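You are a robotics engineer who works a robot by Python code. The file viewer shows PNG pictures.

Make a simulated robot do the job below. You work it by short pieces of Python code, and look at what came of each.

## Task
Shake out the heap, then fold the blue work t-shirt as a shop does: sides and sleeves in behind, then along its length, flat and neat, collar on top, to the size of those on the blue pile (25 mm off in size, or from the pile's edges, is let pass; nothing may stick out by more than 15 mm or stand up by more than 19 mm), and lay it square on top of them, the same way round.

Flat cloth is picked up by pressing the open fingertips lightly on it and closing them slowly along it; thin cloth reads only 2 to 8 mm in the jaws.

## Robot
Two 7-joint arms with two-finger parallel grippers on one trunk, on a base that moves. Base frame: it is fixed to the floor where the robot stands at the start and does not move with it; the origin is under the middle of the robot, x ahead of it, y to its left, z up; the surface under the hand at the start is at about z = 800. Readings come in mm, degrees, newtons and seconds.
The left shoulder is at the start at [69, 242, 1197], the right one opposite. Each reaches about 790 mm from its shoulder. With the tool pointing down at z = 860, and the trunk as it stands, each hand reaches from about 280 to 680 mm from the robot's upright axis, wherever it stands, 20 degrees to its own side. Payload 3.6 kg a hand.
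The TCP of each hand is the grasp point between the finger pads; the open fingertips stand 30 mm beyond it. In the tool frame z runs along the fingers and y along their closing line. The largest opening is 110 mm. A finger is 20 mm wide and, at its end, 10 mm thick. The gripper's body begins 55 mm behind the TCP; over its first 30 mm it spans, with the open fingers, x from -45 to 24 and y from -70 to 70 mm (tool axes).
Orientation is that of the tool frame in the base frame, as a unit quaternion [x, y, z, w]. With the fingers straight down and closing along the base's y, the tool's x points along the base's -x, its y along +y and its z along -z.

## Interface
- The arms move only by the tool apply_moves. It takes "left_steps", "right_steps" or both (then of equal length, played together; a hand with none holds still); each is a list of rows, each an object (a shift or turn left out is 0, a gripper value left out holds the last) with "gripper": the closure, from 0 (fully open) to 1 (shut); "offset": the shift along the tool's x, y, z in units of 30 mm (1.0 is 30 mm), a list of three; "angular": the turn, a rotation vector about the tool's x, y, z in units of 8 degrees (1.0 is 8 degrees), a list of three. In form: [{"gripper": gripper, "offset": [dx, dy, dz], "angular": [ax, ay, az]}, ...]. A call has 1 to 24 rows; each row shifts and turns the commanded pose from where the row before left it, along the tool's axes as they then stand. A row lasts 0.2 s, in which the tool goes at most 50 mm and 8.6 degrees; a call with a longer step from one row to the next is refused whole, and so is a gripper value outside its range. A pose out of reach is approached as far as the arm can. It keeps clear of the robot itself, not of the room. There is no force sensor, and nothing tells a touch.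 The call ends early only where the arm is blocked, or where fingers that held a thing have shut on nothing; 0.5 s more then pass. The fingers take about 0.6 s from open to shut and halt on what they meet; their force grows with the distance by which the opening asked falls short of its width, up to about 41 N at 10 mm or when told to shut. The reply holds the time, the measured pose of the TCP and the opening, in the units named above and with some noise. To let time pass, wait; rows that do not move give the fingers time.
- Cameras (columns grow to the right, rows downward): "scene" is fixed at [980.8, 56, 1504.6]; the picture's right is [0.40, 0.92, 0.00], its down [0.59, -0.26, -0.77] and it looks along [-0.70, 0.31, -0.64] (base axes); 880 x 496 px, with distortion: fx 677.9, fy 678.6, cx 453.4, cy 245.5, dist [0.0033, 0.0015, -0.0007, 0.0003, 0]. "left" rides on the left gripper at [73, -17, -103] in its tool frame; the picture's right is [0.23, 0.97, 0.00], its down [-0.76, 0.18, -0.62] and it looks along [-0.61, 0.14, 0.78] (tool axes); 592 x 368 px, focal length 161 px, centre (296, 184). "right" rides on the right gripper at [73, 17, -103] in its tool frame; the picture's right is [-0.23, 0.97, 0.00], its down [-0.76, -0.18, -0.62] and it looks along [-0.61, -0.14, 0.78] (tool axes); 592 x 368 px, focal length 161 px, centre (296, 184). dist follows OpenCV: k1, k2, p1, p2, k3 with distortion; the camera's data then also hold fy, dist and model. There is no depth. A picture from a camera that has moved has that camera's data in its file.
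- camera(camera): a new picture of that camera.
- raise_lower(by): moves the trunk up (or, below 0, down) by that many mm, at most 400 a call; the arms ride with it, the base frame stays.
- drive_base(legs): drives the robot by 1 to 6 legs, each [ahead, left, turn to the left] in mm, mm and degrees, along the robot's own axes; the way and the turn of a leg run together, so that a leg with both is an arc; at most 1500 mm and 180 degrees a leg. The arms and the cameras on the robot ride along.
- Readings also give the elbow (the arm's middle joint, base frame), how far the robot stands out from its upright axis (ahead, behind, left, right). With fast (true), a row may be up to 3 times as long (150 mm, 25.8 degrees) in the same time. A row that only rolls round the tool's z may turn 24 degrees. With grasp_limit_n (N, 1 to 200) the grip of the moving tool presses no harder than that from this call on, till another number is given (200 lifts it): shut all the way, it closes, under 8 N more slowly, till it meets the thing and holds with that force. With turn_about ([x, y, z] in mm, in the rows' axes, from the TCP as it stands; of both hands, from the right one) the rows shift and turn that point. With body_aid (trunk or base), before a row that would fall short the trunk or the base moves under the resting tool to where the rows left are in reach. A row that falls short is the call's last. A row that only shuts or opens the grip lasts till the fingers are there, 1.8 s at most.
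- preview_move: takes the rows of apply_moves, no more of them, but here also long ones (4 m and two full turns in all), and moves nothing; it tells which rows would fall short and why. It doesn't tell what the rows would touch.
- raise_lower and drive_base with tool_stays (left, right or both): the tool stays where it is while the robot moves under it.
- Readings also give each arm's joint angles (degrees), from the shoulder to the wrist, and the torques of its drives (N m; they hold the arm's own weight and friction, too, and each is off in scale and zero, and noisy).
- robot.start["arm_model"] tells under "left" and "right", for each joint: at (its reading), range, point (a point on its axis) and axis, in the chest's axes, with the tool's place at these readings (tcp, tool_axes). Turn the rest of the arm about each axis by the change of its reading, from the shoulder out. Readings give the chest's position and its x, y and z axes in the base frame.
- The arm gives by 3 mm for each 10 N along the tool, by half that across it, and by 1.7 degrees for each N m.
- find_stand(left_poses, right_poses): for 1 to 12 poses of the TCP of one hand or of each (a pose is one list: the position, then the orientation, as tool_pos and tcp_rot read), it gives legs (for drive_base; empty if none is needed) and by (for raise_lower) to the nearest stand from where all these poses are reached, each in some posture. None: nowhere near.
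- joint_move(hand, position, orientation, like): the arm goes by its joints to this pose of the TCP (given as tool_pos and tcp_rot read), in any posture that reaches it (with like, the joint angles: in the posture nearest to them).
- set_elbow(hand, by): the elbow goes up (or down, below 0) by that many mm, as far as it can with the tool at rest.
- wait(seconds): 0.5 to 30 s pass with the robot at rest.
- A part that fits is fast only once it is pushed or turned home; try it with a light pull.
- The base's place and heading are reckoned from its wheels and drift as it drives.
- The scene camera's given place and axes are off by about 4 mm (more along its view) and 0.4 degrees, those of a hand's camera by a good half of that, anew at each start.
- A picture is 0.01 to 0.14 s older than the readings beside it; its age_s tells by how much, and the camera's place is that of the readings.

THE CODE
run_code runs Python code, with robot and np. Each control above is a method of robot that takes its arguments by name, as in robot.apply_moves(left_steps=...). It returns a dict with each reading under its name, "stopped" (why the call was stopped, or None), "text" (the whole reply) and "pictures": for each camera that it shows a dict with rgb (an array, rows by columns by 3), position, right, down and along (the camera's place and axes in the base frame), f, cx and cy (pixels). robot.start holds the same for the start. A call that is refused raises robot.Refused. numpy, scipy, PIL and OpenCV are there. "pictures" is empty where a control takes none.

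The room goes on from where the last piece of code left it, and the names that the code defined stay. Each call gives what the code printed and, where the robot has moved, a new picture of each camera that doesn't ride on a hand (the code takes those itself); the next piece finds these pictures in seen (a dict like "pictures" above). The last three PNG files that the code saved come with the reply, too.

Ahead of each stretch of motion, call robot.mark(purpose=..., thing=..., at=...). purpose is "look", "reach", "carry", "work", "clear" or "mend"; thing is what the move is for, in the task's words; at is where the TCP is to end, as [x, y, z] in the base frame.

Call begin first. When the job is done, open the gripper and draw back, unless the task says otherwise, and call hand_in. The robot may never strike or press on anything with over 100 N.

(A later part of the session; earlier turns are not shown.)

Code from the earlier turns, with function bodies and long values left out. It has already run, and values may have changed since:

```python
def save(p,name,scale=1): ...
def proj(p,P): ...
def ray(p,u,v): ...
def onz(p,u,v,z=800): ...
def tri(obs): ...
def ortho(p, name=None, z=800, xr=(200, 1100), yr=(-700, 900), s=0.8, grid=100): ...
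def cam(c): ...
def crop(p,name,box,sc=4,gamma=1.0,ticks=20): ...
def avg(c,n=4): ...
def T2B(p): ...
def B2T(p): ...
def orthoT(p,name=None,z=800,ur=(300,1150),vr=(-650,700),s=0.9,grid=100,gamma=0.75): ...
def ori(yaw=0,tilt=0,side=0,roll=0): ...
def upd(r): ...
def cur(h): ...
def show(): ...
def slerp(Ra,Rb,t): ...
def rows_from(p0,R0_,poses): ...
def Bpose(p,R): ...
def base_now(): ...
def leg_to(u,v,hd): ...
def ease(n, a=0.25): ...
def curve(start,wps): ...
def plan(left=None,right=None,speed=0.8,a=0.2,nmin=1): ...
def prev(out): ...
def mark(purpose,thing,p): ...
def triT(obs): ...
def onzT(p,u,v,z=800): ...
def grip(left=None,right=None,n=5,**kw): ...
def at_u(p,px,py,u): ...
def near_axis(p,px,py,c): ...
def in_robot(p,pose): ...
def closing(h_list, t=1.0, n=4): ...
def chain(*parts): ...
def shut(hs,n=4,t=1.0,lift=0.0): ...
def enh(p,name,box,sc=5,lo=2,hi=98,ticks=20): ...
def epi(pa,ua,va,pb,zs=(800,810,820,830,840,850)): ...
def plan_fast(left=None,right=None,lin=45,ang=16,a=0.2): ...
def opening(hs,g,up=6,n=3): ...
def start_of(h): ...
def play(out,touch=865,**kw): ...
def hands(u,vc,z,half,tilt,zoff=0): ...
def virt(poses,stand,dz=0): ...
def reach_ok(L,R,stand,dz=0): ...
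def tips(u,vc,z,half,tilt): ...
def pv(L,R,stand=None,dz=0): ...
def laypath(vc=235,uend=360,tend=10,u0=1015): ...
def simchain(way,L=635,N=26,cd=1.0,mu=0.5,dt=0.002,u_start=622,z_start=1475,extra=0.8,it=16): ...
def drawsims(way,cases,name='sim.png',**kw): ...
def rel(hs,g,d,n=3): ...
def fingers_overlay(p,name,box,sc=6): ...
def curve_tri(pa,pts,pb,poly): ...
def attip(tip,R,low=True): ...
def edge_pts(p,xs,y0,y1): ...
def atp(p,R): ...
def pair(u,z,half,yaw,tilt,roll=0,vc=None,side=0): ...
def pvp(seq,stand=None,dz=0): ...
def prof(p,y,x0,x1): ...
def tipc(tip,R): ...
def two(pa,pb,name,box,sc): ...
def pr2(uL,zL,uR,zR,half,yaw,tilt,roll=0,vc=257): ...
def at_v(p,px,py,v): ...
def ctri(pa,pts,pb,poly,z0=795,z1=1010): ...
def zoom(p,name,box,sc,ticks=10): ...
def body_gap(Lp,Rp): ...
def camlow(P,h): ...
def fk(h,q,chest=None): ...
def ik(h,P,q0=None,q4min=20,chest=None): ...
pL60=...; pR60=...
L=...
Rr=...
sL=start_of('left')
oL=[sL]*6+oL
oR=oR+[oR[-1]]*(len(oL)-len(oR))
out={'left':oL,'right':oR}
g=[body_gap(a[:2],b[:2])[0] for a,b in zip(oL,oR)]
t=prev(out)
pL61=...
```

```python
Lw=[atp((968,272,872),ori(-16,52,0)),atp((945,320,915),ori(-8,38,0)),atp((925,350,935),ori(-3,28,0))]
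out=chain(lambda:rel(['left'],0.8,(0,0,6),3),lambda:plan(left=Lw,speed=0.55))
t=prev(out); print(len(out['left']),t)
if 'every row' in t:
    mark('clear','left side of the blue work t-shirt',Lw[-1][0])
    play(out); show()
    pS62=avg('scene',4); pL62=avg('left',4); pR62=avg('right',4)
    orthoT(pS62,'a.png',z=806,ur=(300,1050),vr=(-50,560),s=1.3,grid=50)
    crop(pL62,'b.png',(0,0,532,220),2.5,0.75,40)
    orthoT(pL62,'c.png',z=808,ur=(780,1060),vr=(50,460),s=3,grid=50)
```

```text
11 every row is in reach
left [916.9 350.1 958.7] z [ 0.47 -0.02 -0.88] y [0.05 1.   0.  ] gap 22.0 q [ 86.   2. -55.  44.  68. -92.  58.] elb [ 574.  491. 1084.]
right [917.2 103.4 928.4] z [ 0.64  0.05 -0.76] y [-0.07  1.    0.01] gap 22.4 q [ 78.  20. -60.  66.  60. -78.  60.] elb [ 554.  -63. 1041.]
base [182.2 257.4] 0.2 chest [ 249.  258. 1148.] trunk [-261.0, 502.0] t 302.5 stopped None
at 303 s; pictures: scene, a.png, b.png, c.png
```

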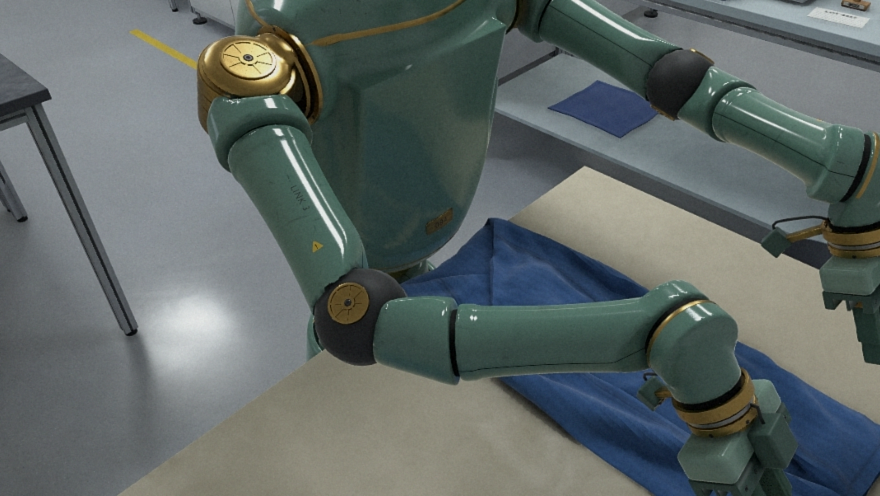

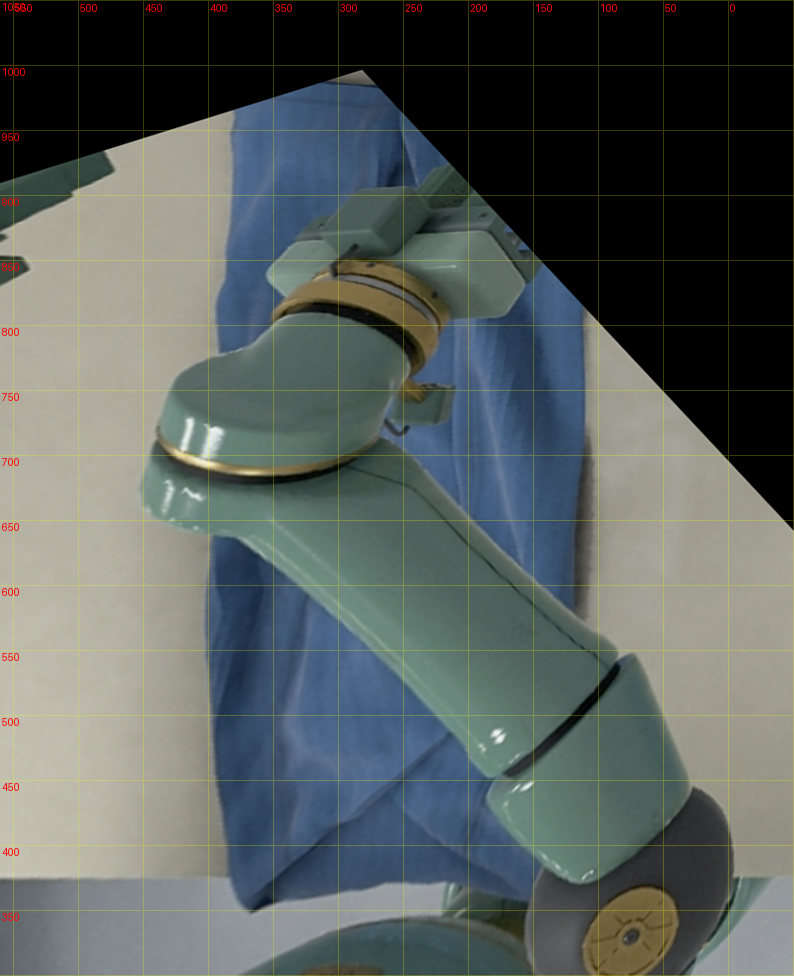

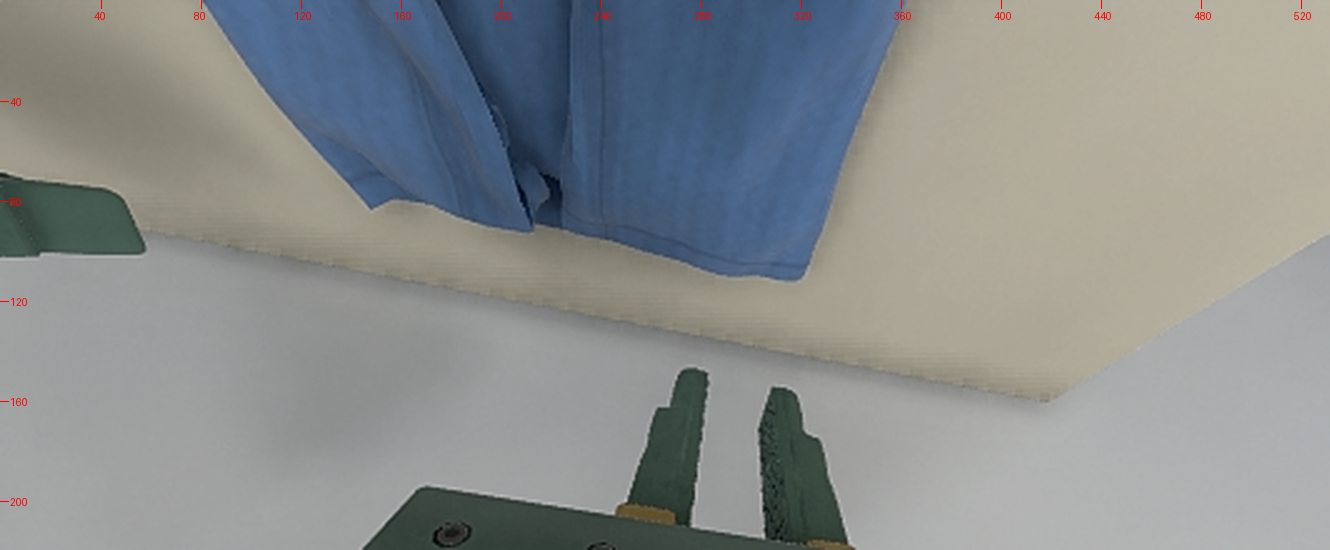

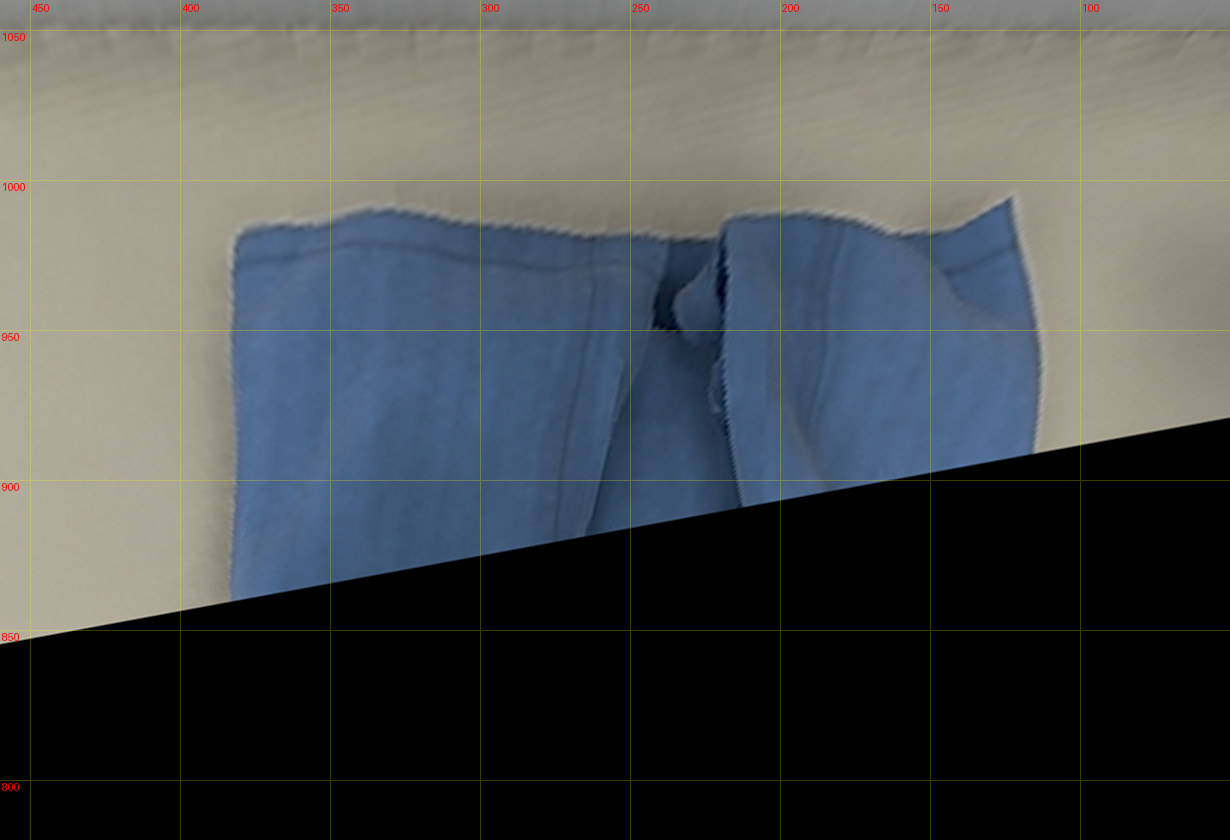

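```python
orthoT(pR62,'a.png',z=810,ur=(800,1060),vr=(50,460),s=3,grid=50)
zoom(pL62,'b.png',(70,0,370,130),4.4,20)
zoom(pS62,'c.png',(480,360,880,496),3.3,20)
print('R cam',[onzT(pR62,x,y,811).round()[:2].tolist() for x,y in[(296,0),(301,70),(312,105),(340,91),(370,95),(405,86)]])
print('L cam',[onzT(pL62,x,y,806).round()[:2].tolist() for x,y in[(358,0),(338,60),(321,110),(285,109),(240,95),(148,83),(110,40),(81,0)]])
```

```text
R cam [[881.0, 125.0], [937.0, 124.0], [995.0, 135.0], [979.0, 171.0], [999.0, 216.0], [995.0, 260.0]]
L cam [[861.0, 380.0], [909.0, 382.0], [980.0, 383.0], [992.0, 327.0], [983.0, 258.0], [995.0, 122.0], [944.0, 113.0], [910.0, 114.0]]
at 303 s; pictures: a.png, b.png, c.png
```

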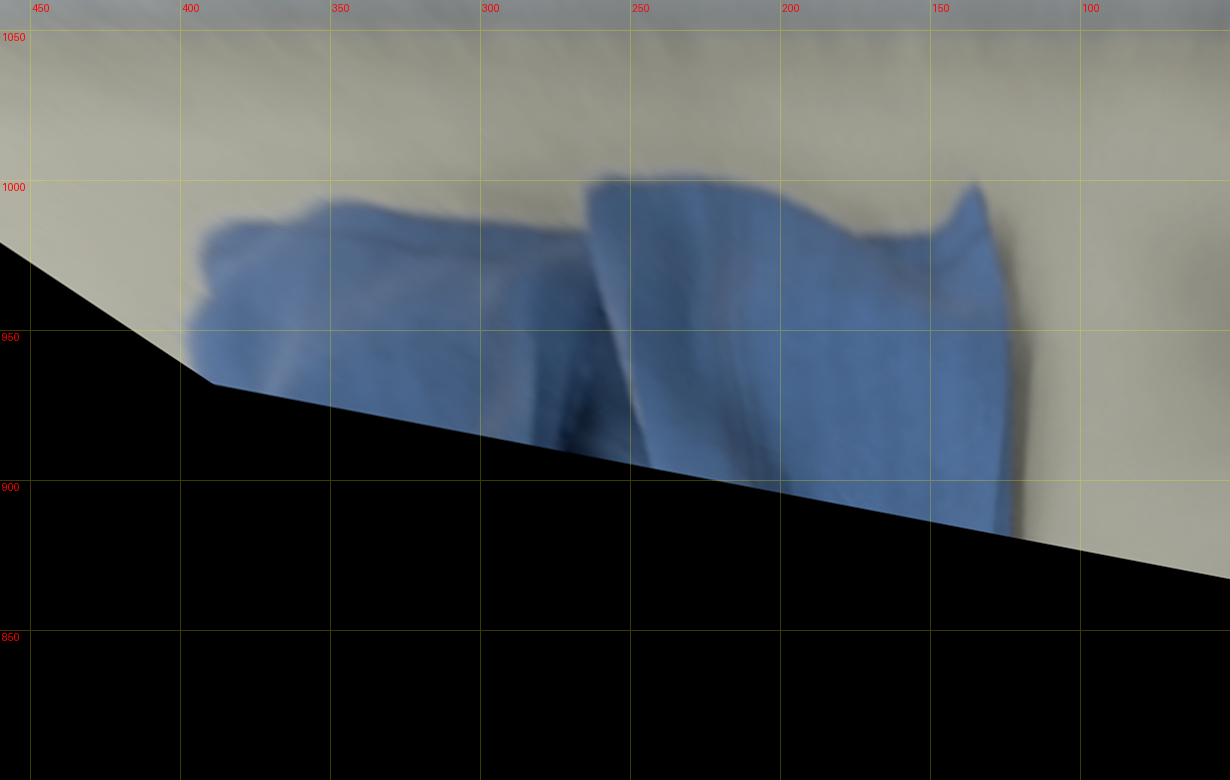

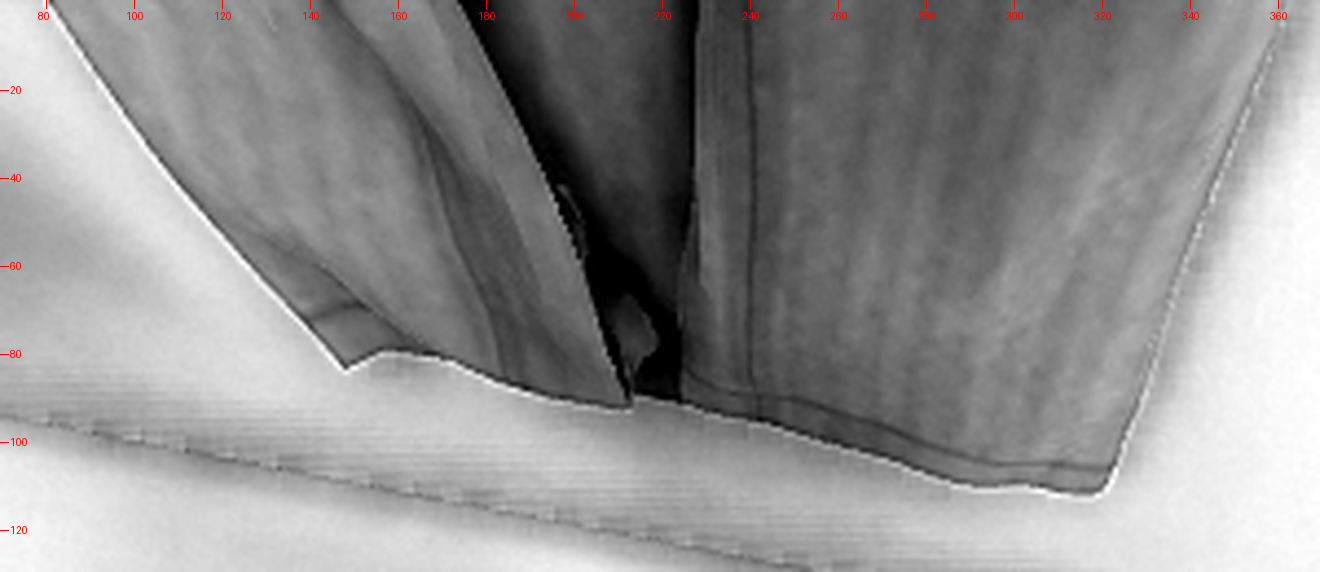

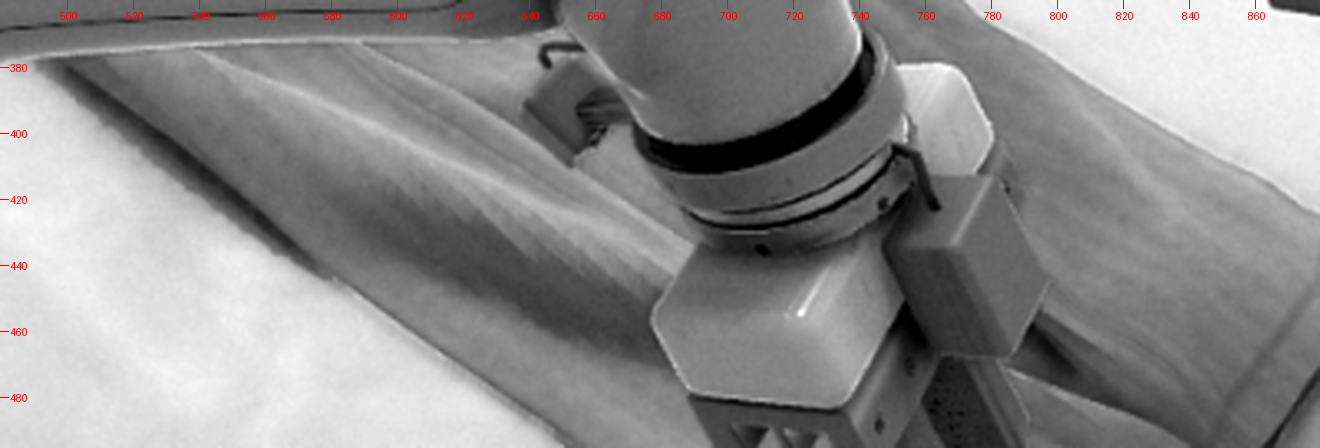

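```python
zoom(pR62,'a.png',(280,0,520,130),5.4,20)
for a,b in [((213,92),(407,86)),((148,83),(312,106)),((158,79),(338,91))]:
    try: print(triT([(pL62,*a),(pR62,*b)]))
    except Exception as e: print(triT(pL62,a,pR62,b))
print(ctri(pL62,[(174,0),(190,30),(201,60),(208,80)],pR62,[(407,86),(418,62),(430,30),(441,0)],800,860))
```

```text
(array([959.8, 236.1, 837.8]), array([0.1, 0.1]))
(array([985. , 133.8, 818.6]), array([1., 1.]))
(array([963.9, 163.1, 826.1]), array([2.5, 2.5]))
[([885.0, 222.0, 822.0], 15.9), ([903.0, 229.0, 826.0], 0.4), ([926.0, 232.0, 832.0], 0.3), ([946.0, 234.0, 836.0], 0.3)]
at 303 s; pictures: a.png
```

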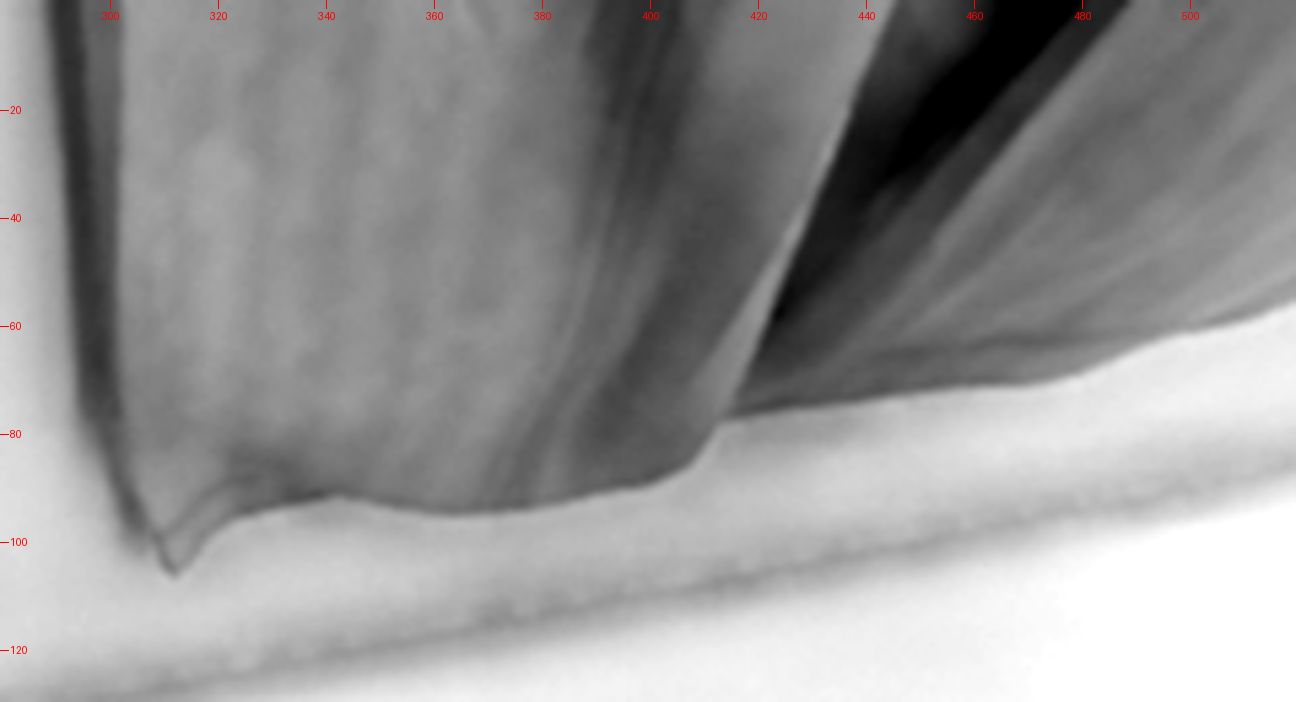

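```python
crop(pL61,'a.png',(120,40,320,170),6.5,0.55,10)
crop(pL62,'b.png',(160,20,260,105),12,0.55,10)
crop(pL60,'c.png',(100,0,240,80),9,0.6,10)
```

```text
at 303 s; pictures: a.png, b.png, c.png
```

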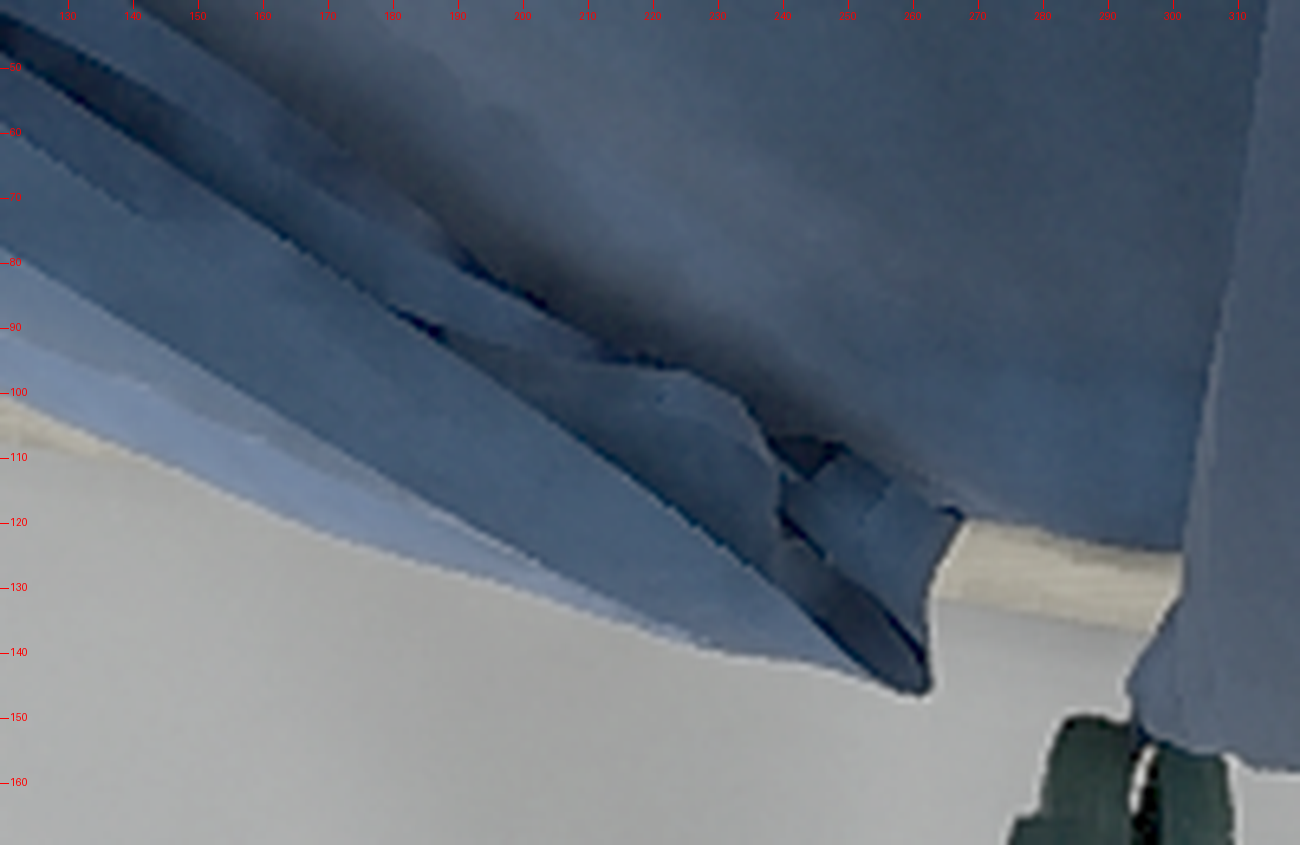

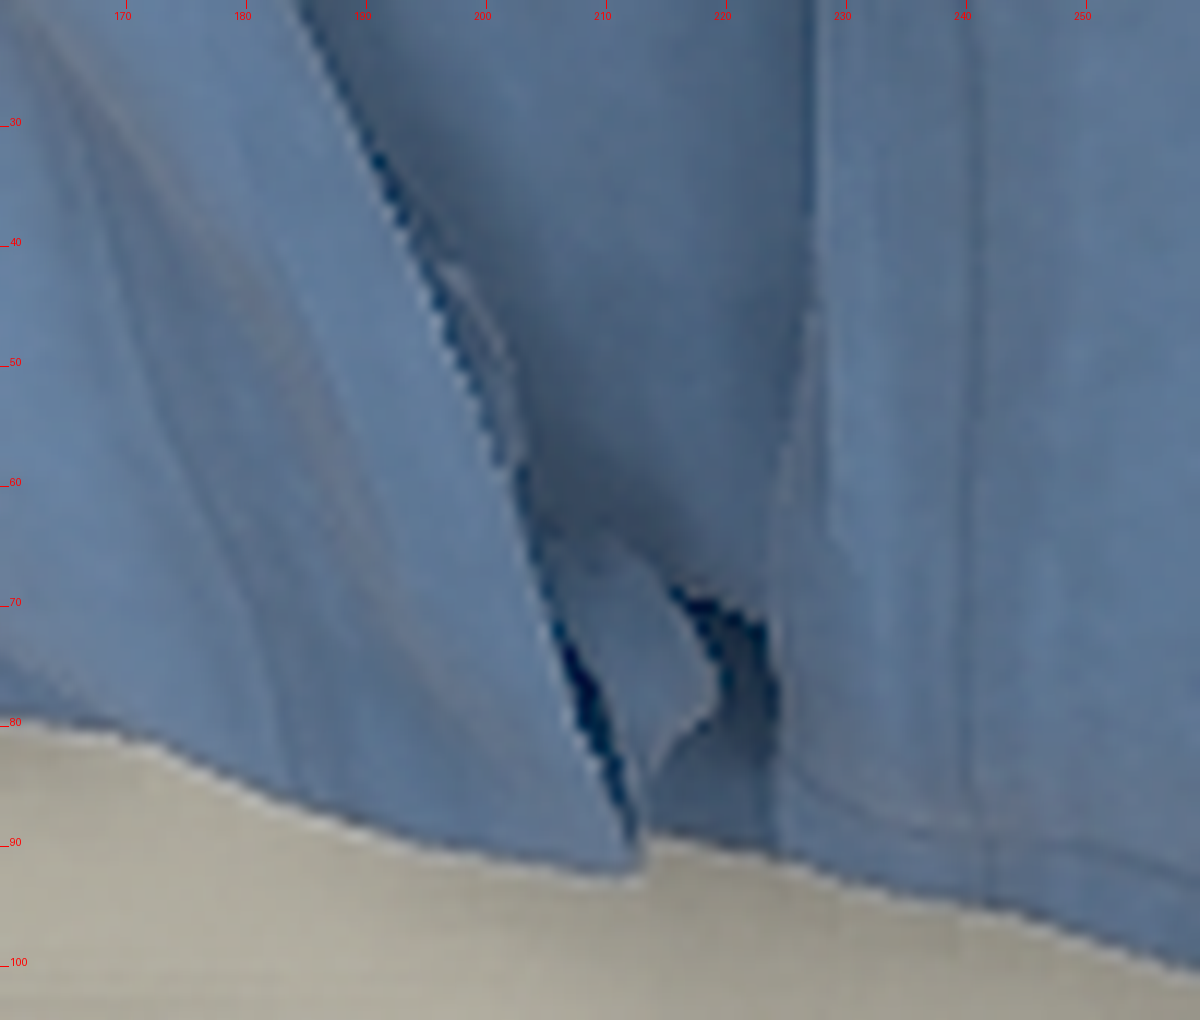

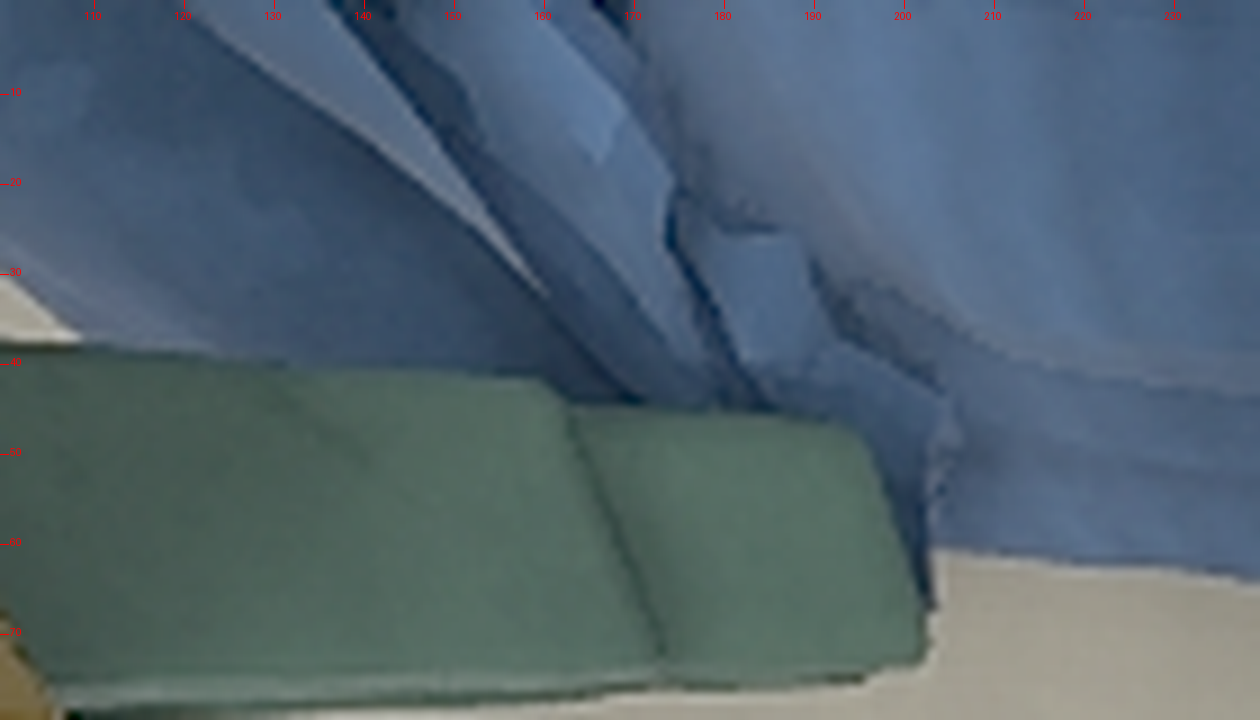

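```python
R1=ori(8,40,0)
g=1-30/110
w=[(*attip((922,200,872),R1),g),(*attip((926,223,845),R1),g),(*attip((928,223,813),R1),g)]
out=plan(right=w,speed=0.5)
print([body_gap(cur('left'),a[:2])[0] for a in out['right']])
t=prev(out); print(len(out['right']),t)
if 'every row' in t:
    mark('mend','right side of the blue work t-shirt',w[-1][0])
    play(out); show()
    pL63=avg('left',4); pR63=avg('right',4)
    crop(pL63,'b.png',(60,0,360,130),4.4,0.65,20)
    crop(pR63,'c.png',(160,40,440,220),4.5,0.65,20)
```

```text
[np.float64(97.0), np.float64(68.0), np.float64(42.0), np.float64(20.0), np.float64(6.0), np.float64(29.0), np.float64(40.0)]
7 every row is in reach
left [916.9 349.9 958.3] z [ 0.47 -0.02 -0.88] y [0.05 1.   0.  ] gap 22.0 q [ 86.   2. -55.  44.  68. -92.  58.] elb [ 574.  490. 1084.]
right [908.6 220.6 842.6] z [ 0.63  0.09 -0.77] y [-0.14  0.99  0.  ] gap 29.4 q [ 75.   2. -67.  48.  49. -65.  59.] elb [ 555.   32. 1019.]
base [182.2 257.4] 0.2 chest [ 249.  258. 1148.] trunk [-261.0, 502.0] t 304.3 stopped None
at 305 s; pictures: scene, b.png, c.png
```

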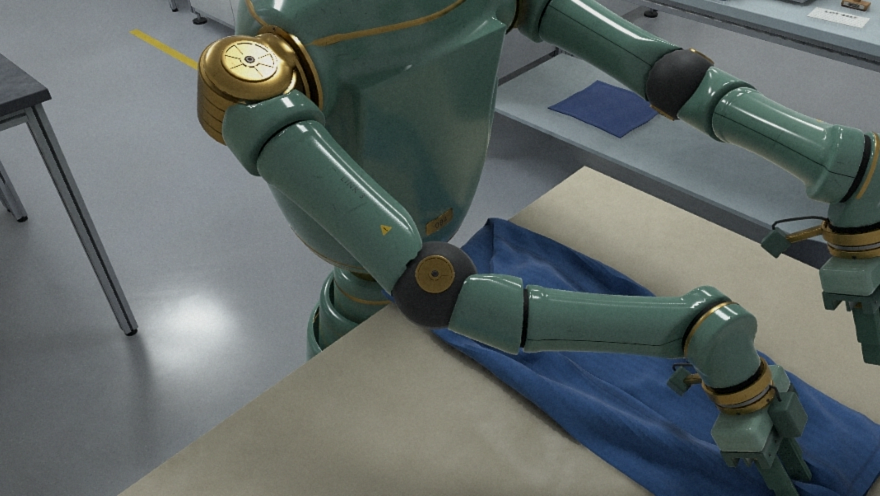

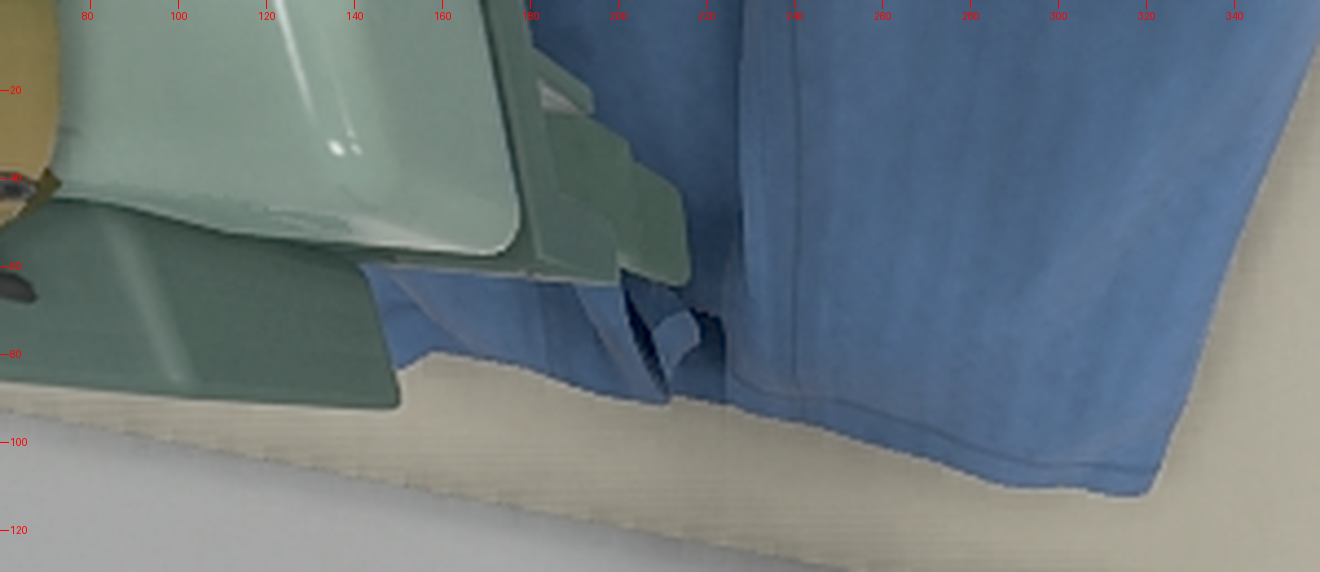

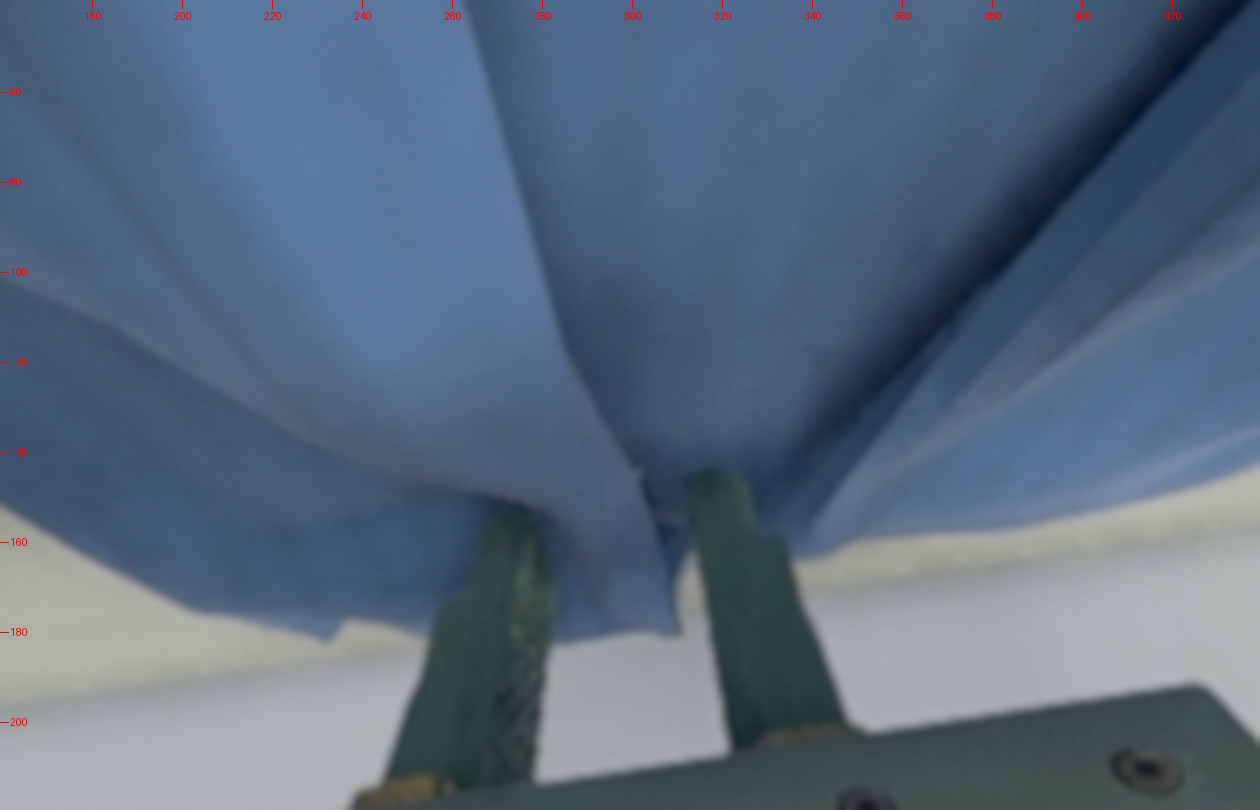

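```python
def shut_shift(hs,d,n=4,t=1.0,extra=0):
    out={}
    for h in hs:
        p,R,g0=start_of(h); dd=np.array(d[h] if isinstance(d,dict) else d,float)
        out[h]=[(p+dd*(i+1)/n,R,g) for i,g in enumerate(np.linspace(g0,t,n+1)[1:])]
        out[h]+= [out[h][-1]]*extra
    return out
w=[atp((923,196,850),ori(7,40,0)),atp((921,160,885),ori(5,40,0)),atp((918,125,897),ori(3,40,0))]
out=chain(lambda:shut_shift(['right'],(2,-12,0),4,1.0,2),lambda:plan(right=w,speed=0.3))
gp=[body_gap(cur('left'),a[:2])[0] for a in out['right']]; print(min(gp))
t=prev(out); print(len(out['right']),t)
if 'every row' in t and min(gp)>20:
    mark('mend','right side of the blue work t-shirt',w[-1][0])
    play(out); show()
    pL64=avg('left',4); pR64=avg('right',4)
    crop(pL64,'b.png',(0,0,360,150),3.7,0.65,20)
    crop(pR64,'c.png',(160,0,500,200),3.8,0.65,20)
```

```text
26.0
14 every row is in reach
left [916.9 349.9 958.3] z [ 0.47 -0.02 -0.88] y [0.05 1.   0.  ] gap 22.0 q [ 87.   2. -55.  44.  68. -92.  58.] elb [ 574.  491. 1083.]
right [904.5 124.8 919. ] z [ 0.64  0.03 -0.77] y [-0.06  1.   -0.  ] gap 3.1 q [ 77.  18. -62.  68.  59. -81.  65.] elb [ 554.  -56. 1034.]
base [182.2 257.4] 0.2 chest [ 249.  258. 1147.] trunk [-261.0, 502.0] t 308.0 stopped None
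at 310 s; pictures: scene, b.png, c.png
```

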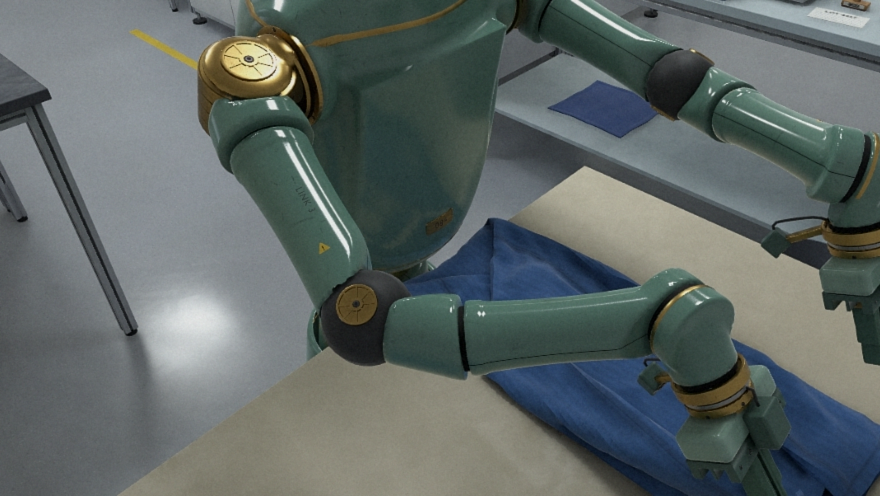

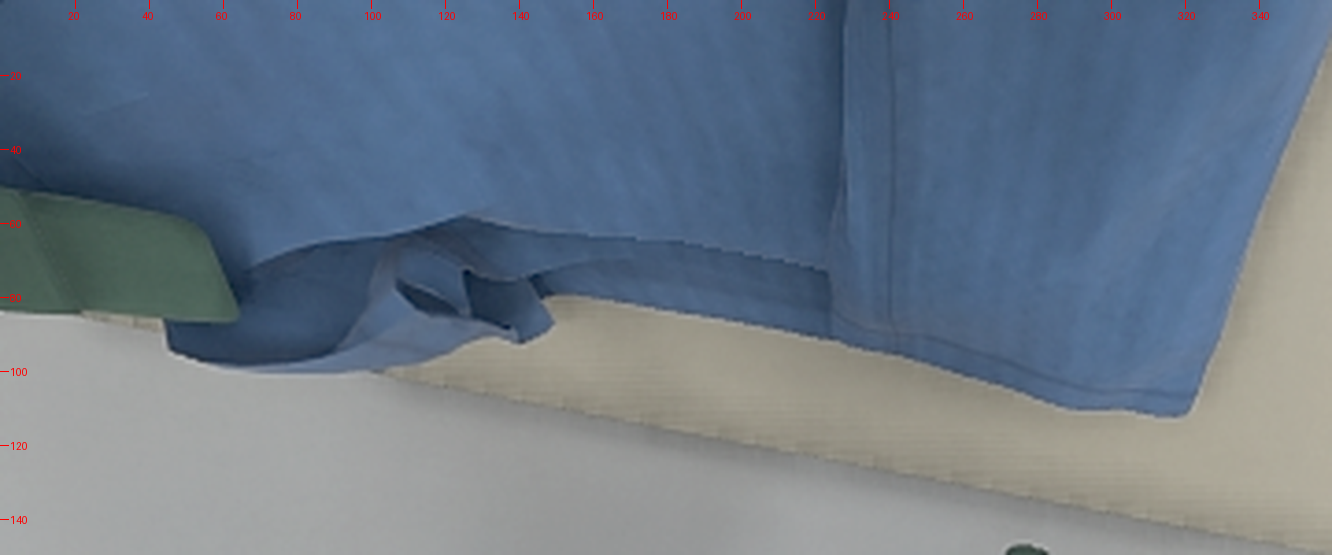

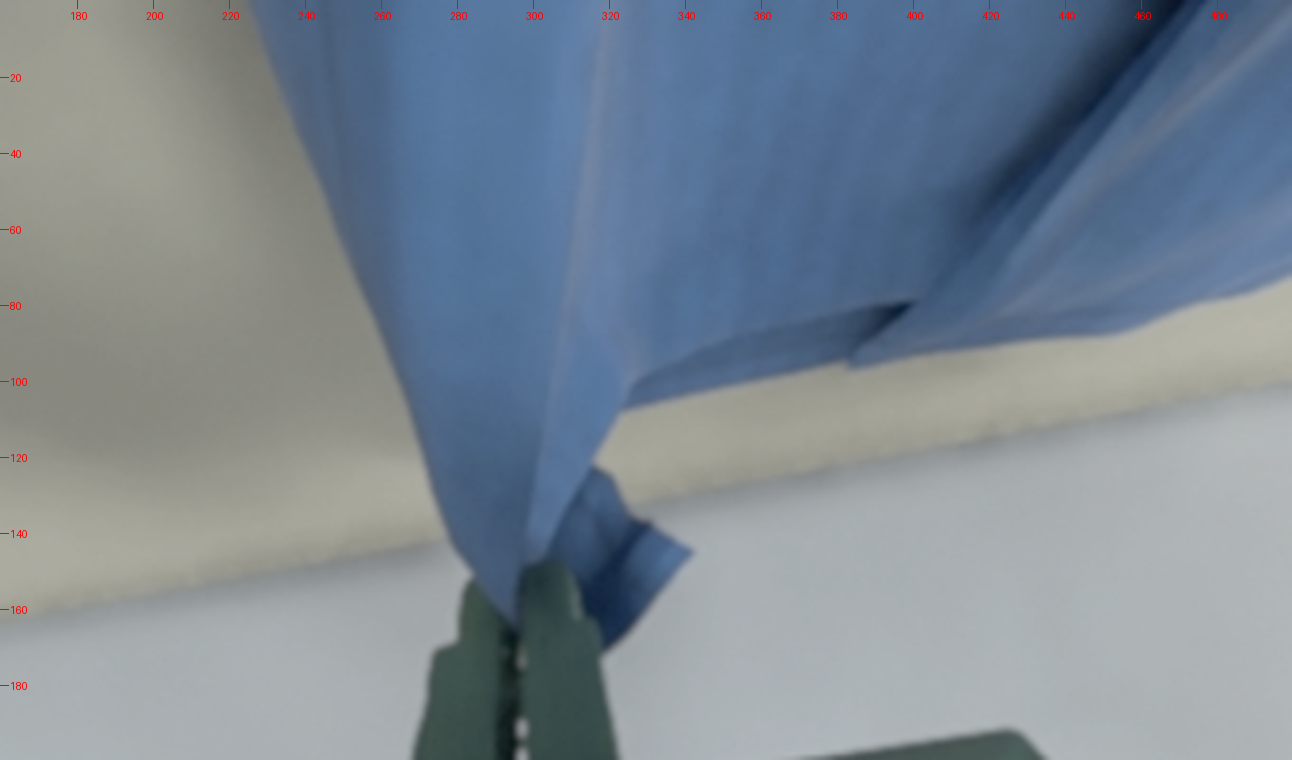

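```python
print('back hem',ctri(pR64,[(400,79),(380,82),(360,86),(340,94),(325,103),(312,125),(303,145)],pL64,[(224,72),(180,65),(150,62),(125,58),(105,63),(85,66),(65,72),(55,78)],800,910))
print('corner',triT([(pL64,149,87),(pR64,342,145)]),triT([(pL64,140,92),(pR64,342,145)]),triT([(pL64,143,76),(pR64,320,125)]),triT([(pL64,125,73),(pR64,318,123)]))
crop(pL64,'a.png',(30,40,180,110),9,0.6,10)
pS64=avg('scene',4); orthoT(pS64,'b.png',z=806,ur=(300,1050),vr=(-50,560),s=1.3,grid=50)
```

```text
back hem [([940.0, 246.0, 824.0], 0.4), ([944.0, 228.0, 819.0], 0.3), ([947.0, 208.0, 816.0], 0.3), ([945.0, 184.0, 822.0], 0.4), ([940.0, 165.0, 834.0], 0.1), ([930.0, 146.0, 863.0], 0.3), ([927.0, 134.0, 884.0], 0.5)]
corner (array([948.2, 178.9, 873.3]), array([8.8, 8.8])) (array([946.2, 176. , 878.8]), array([4.1, 4.1])) (array([954.8, 158.3, 845.5]), array([4.1, 4.1])) (array([942.9, 153.5, 854.3]), array([0.1, 0.1]))
at 313 s; pictures: a.png, b.png
```

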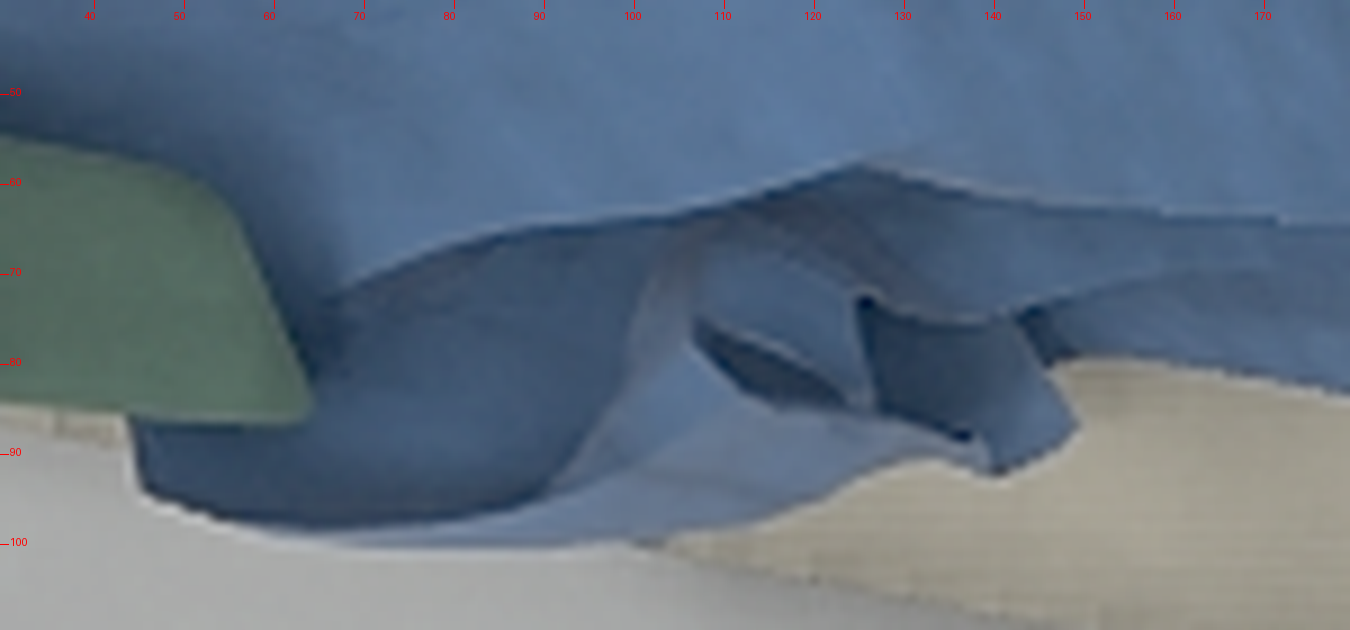

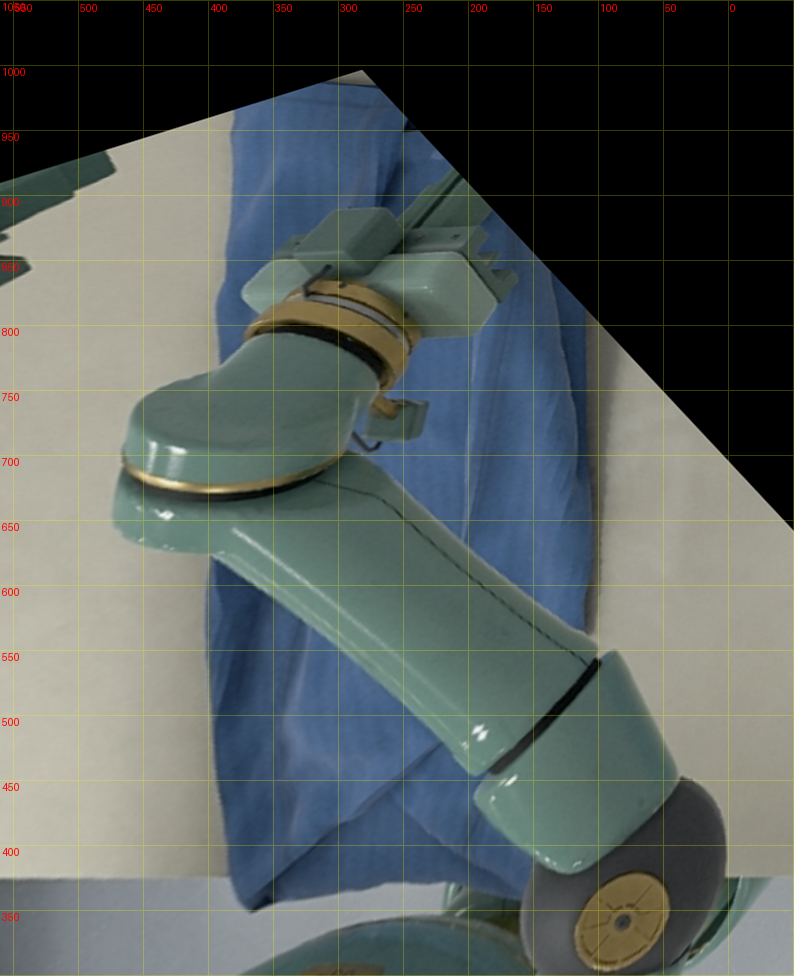

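```python
w=[atp((916,90,880),ori(0,40,-6)),atp((912,64,850),ori(-2,40,-12)),atp((902,54,826),ori(-3,40,-14)),atp((888,54,823),ori(-3,40,-14))]
w2=[atp((885,58,860),ori(-2,36,-8)),atp((895,70,900),ori(0,30,0))]
out=chain(lambda:plan(right=w,speed=0.5),lambda:rel(['right'],0.76,(-3,0,6),3),lambda:plan(right=w2,speed=0.5))
t=prev(out); print(len(out['right']),t)
if 'every row' in t:
    mark('mend','right side of the blue work t-shirt',w[-1][0])
    play(out); show()
    pL65=avg('left',4); pR65=avg('right',4)
    crop(pL65,'a.png',(0,0,300,130),4.4,0.65,20)
    crop(pR65,'b.png',(160,0,500,200),3.8,0.65,20)
    orthoT(pR65,'c.png',z=810,ur=(800,1060),vr=(-50,360),s=3,grid=50)
```

```text
14 every row is in reach
left [916.9 349.6 958.2] z [ 0.47 -0.02 -0.88] y [0.05 1.   0.  ] gap 22.0 q [ 86.   2. -55.  44.  68. -92.  58.] elb [ 574.  491. 1084.]
right [885.5  69.7 924.5] z [ 0.5   0.   -0.86] y [0. 1. 0.] gap 26.2 q [ 77.  23. -57.  70.  71. -94.  65.] elb [ 548.  -83. 1041.]
base [182.2 257.4] 0.2 chest [ 249.  258. 1147.] trunk [-261.0, 502.0] t 315.8 stopped None
at 316 s; pictures: scene, a.png, b.png, c.png
```

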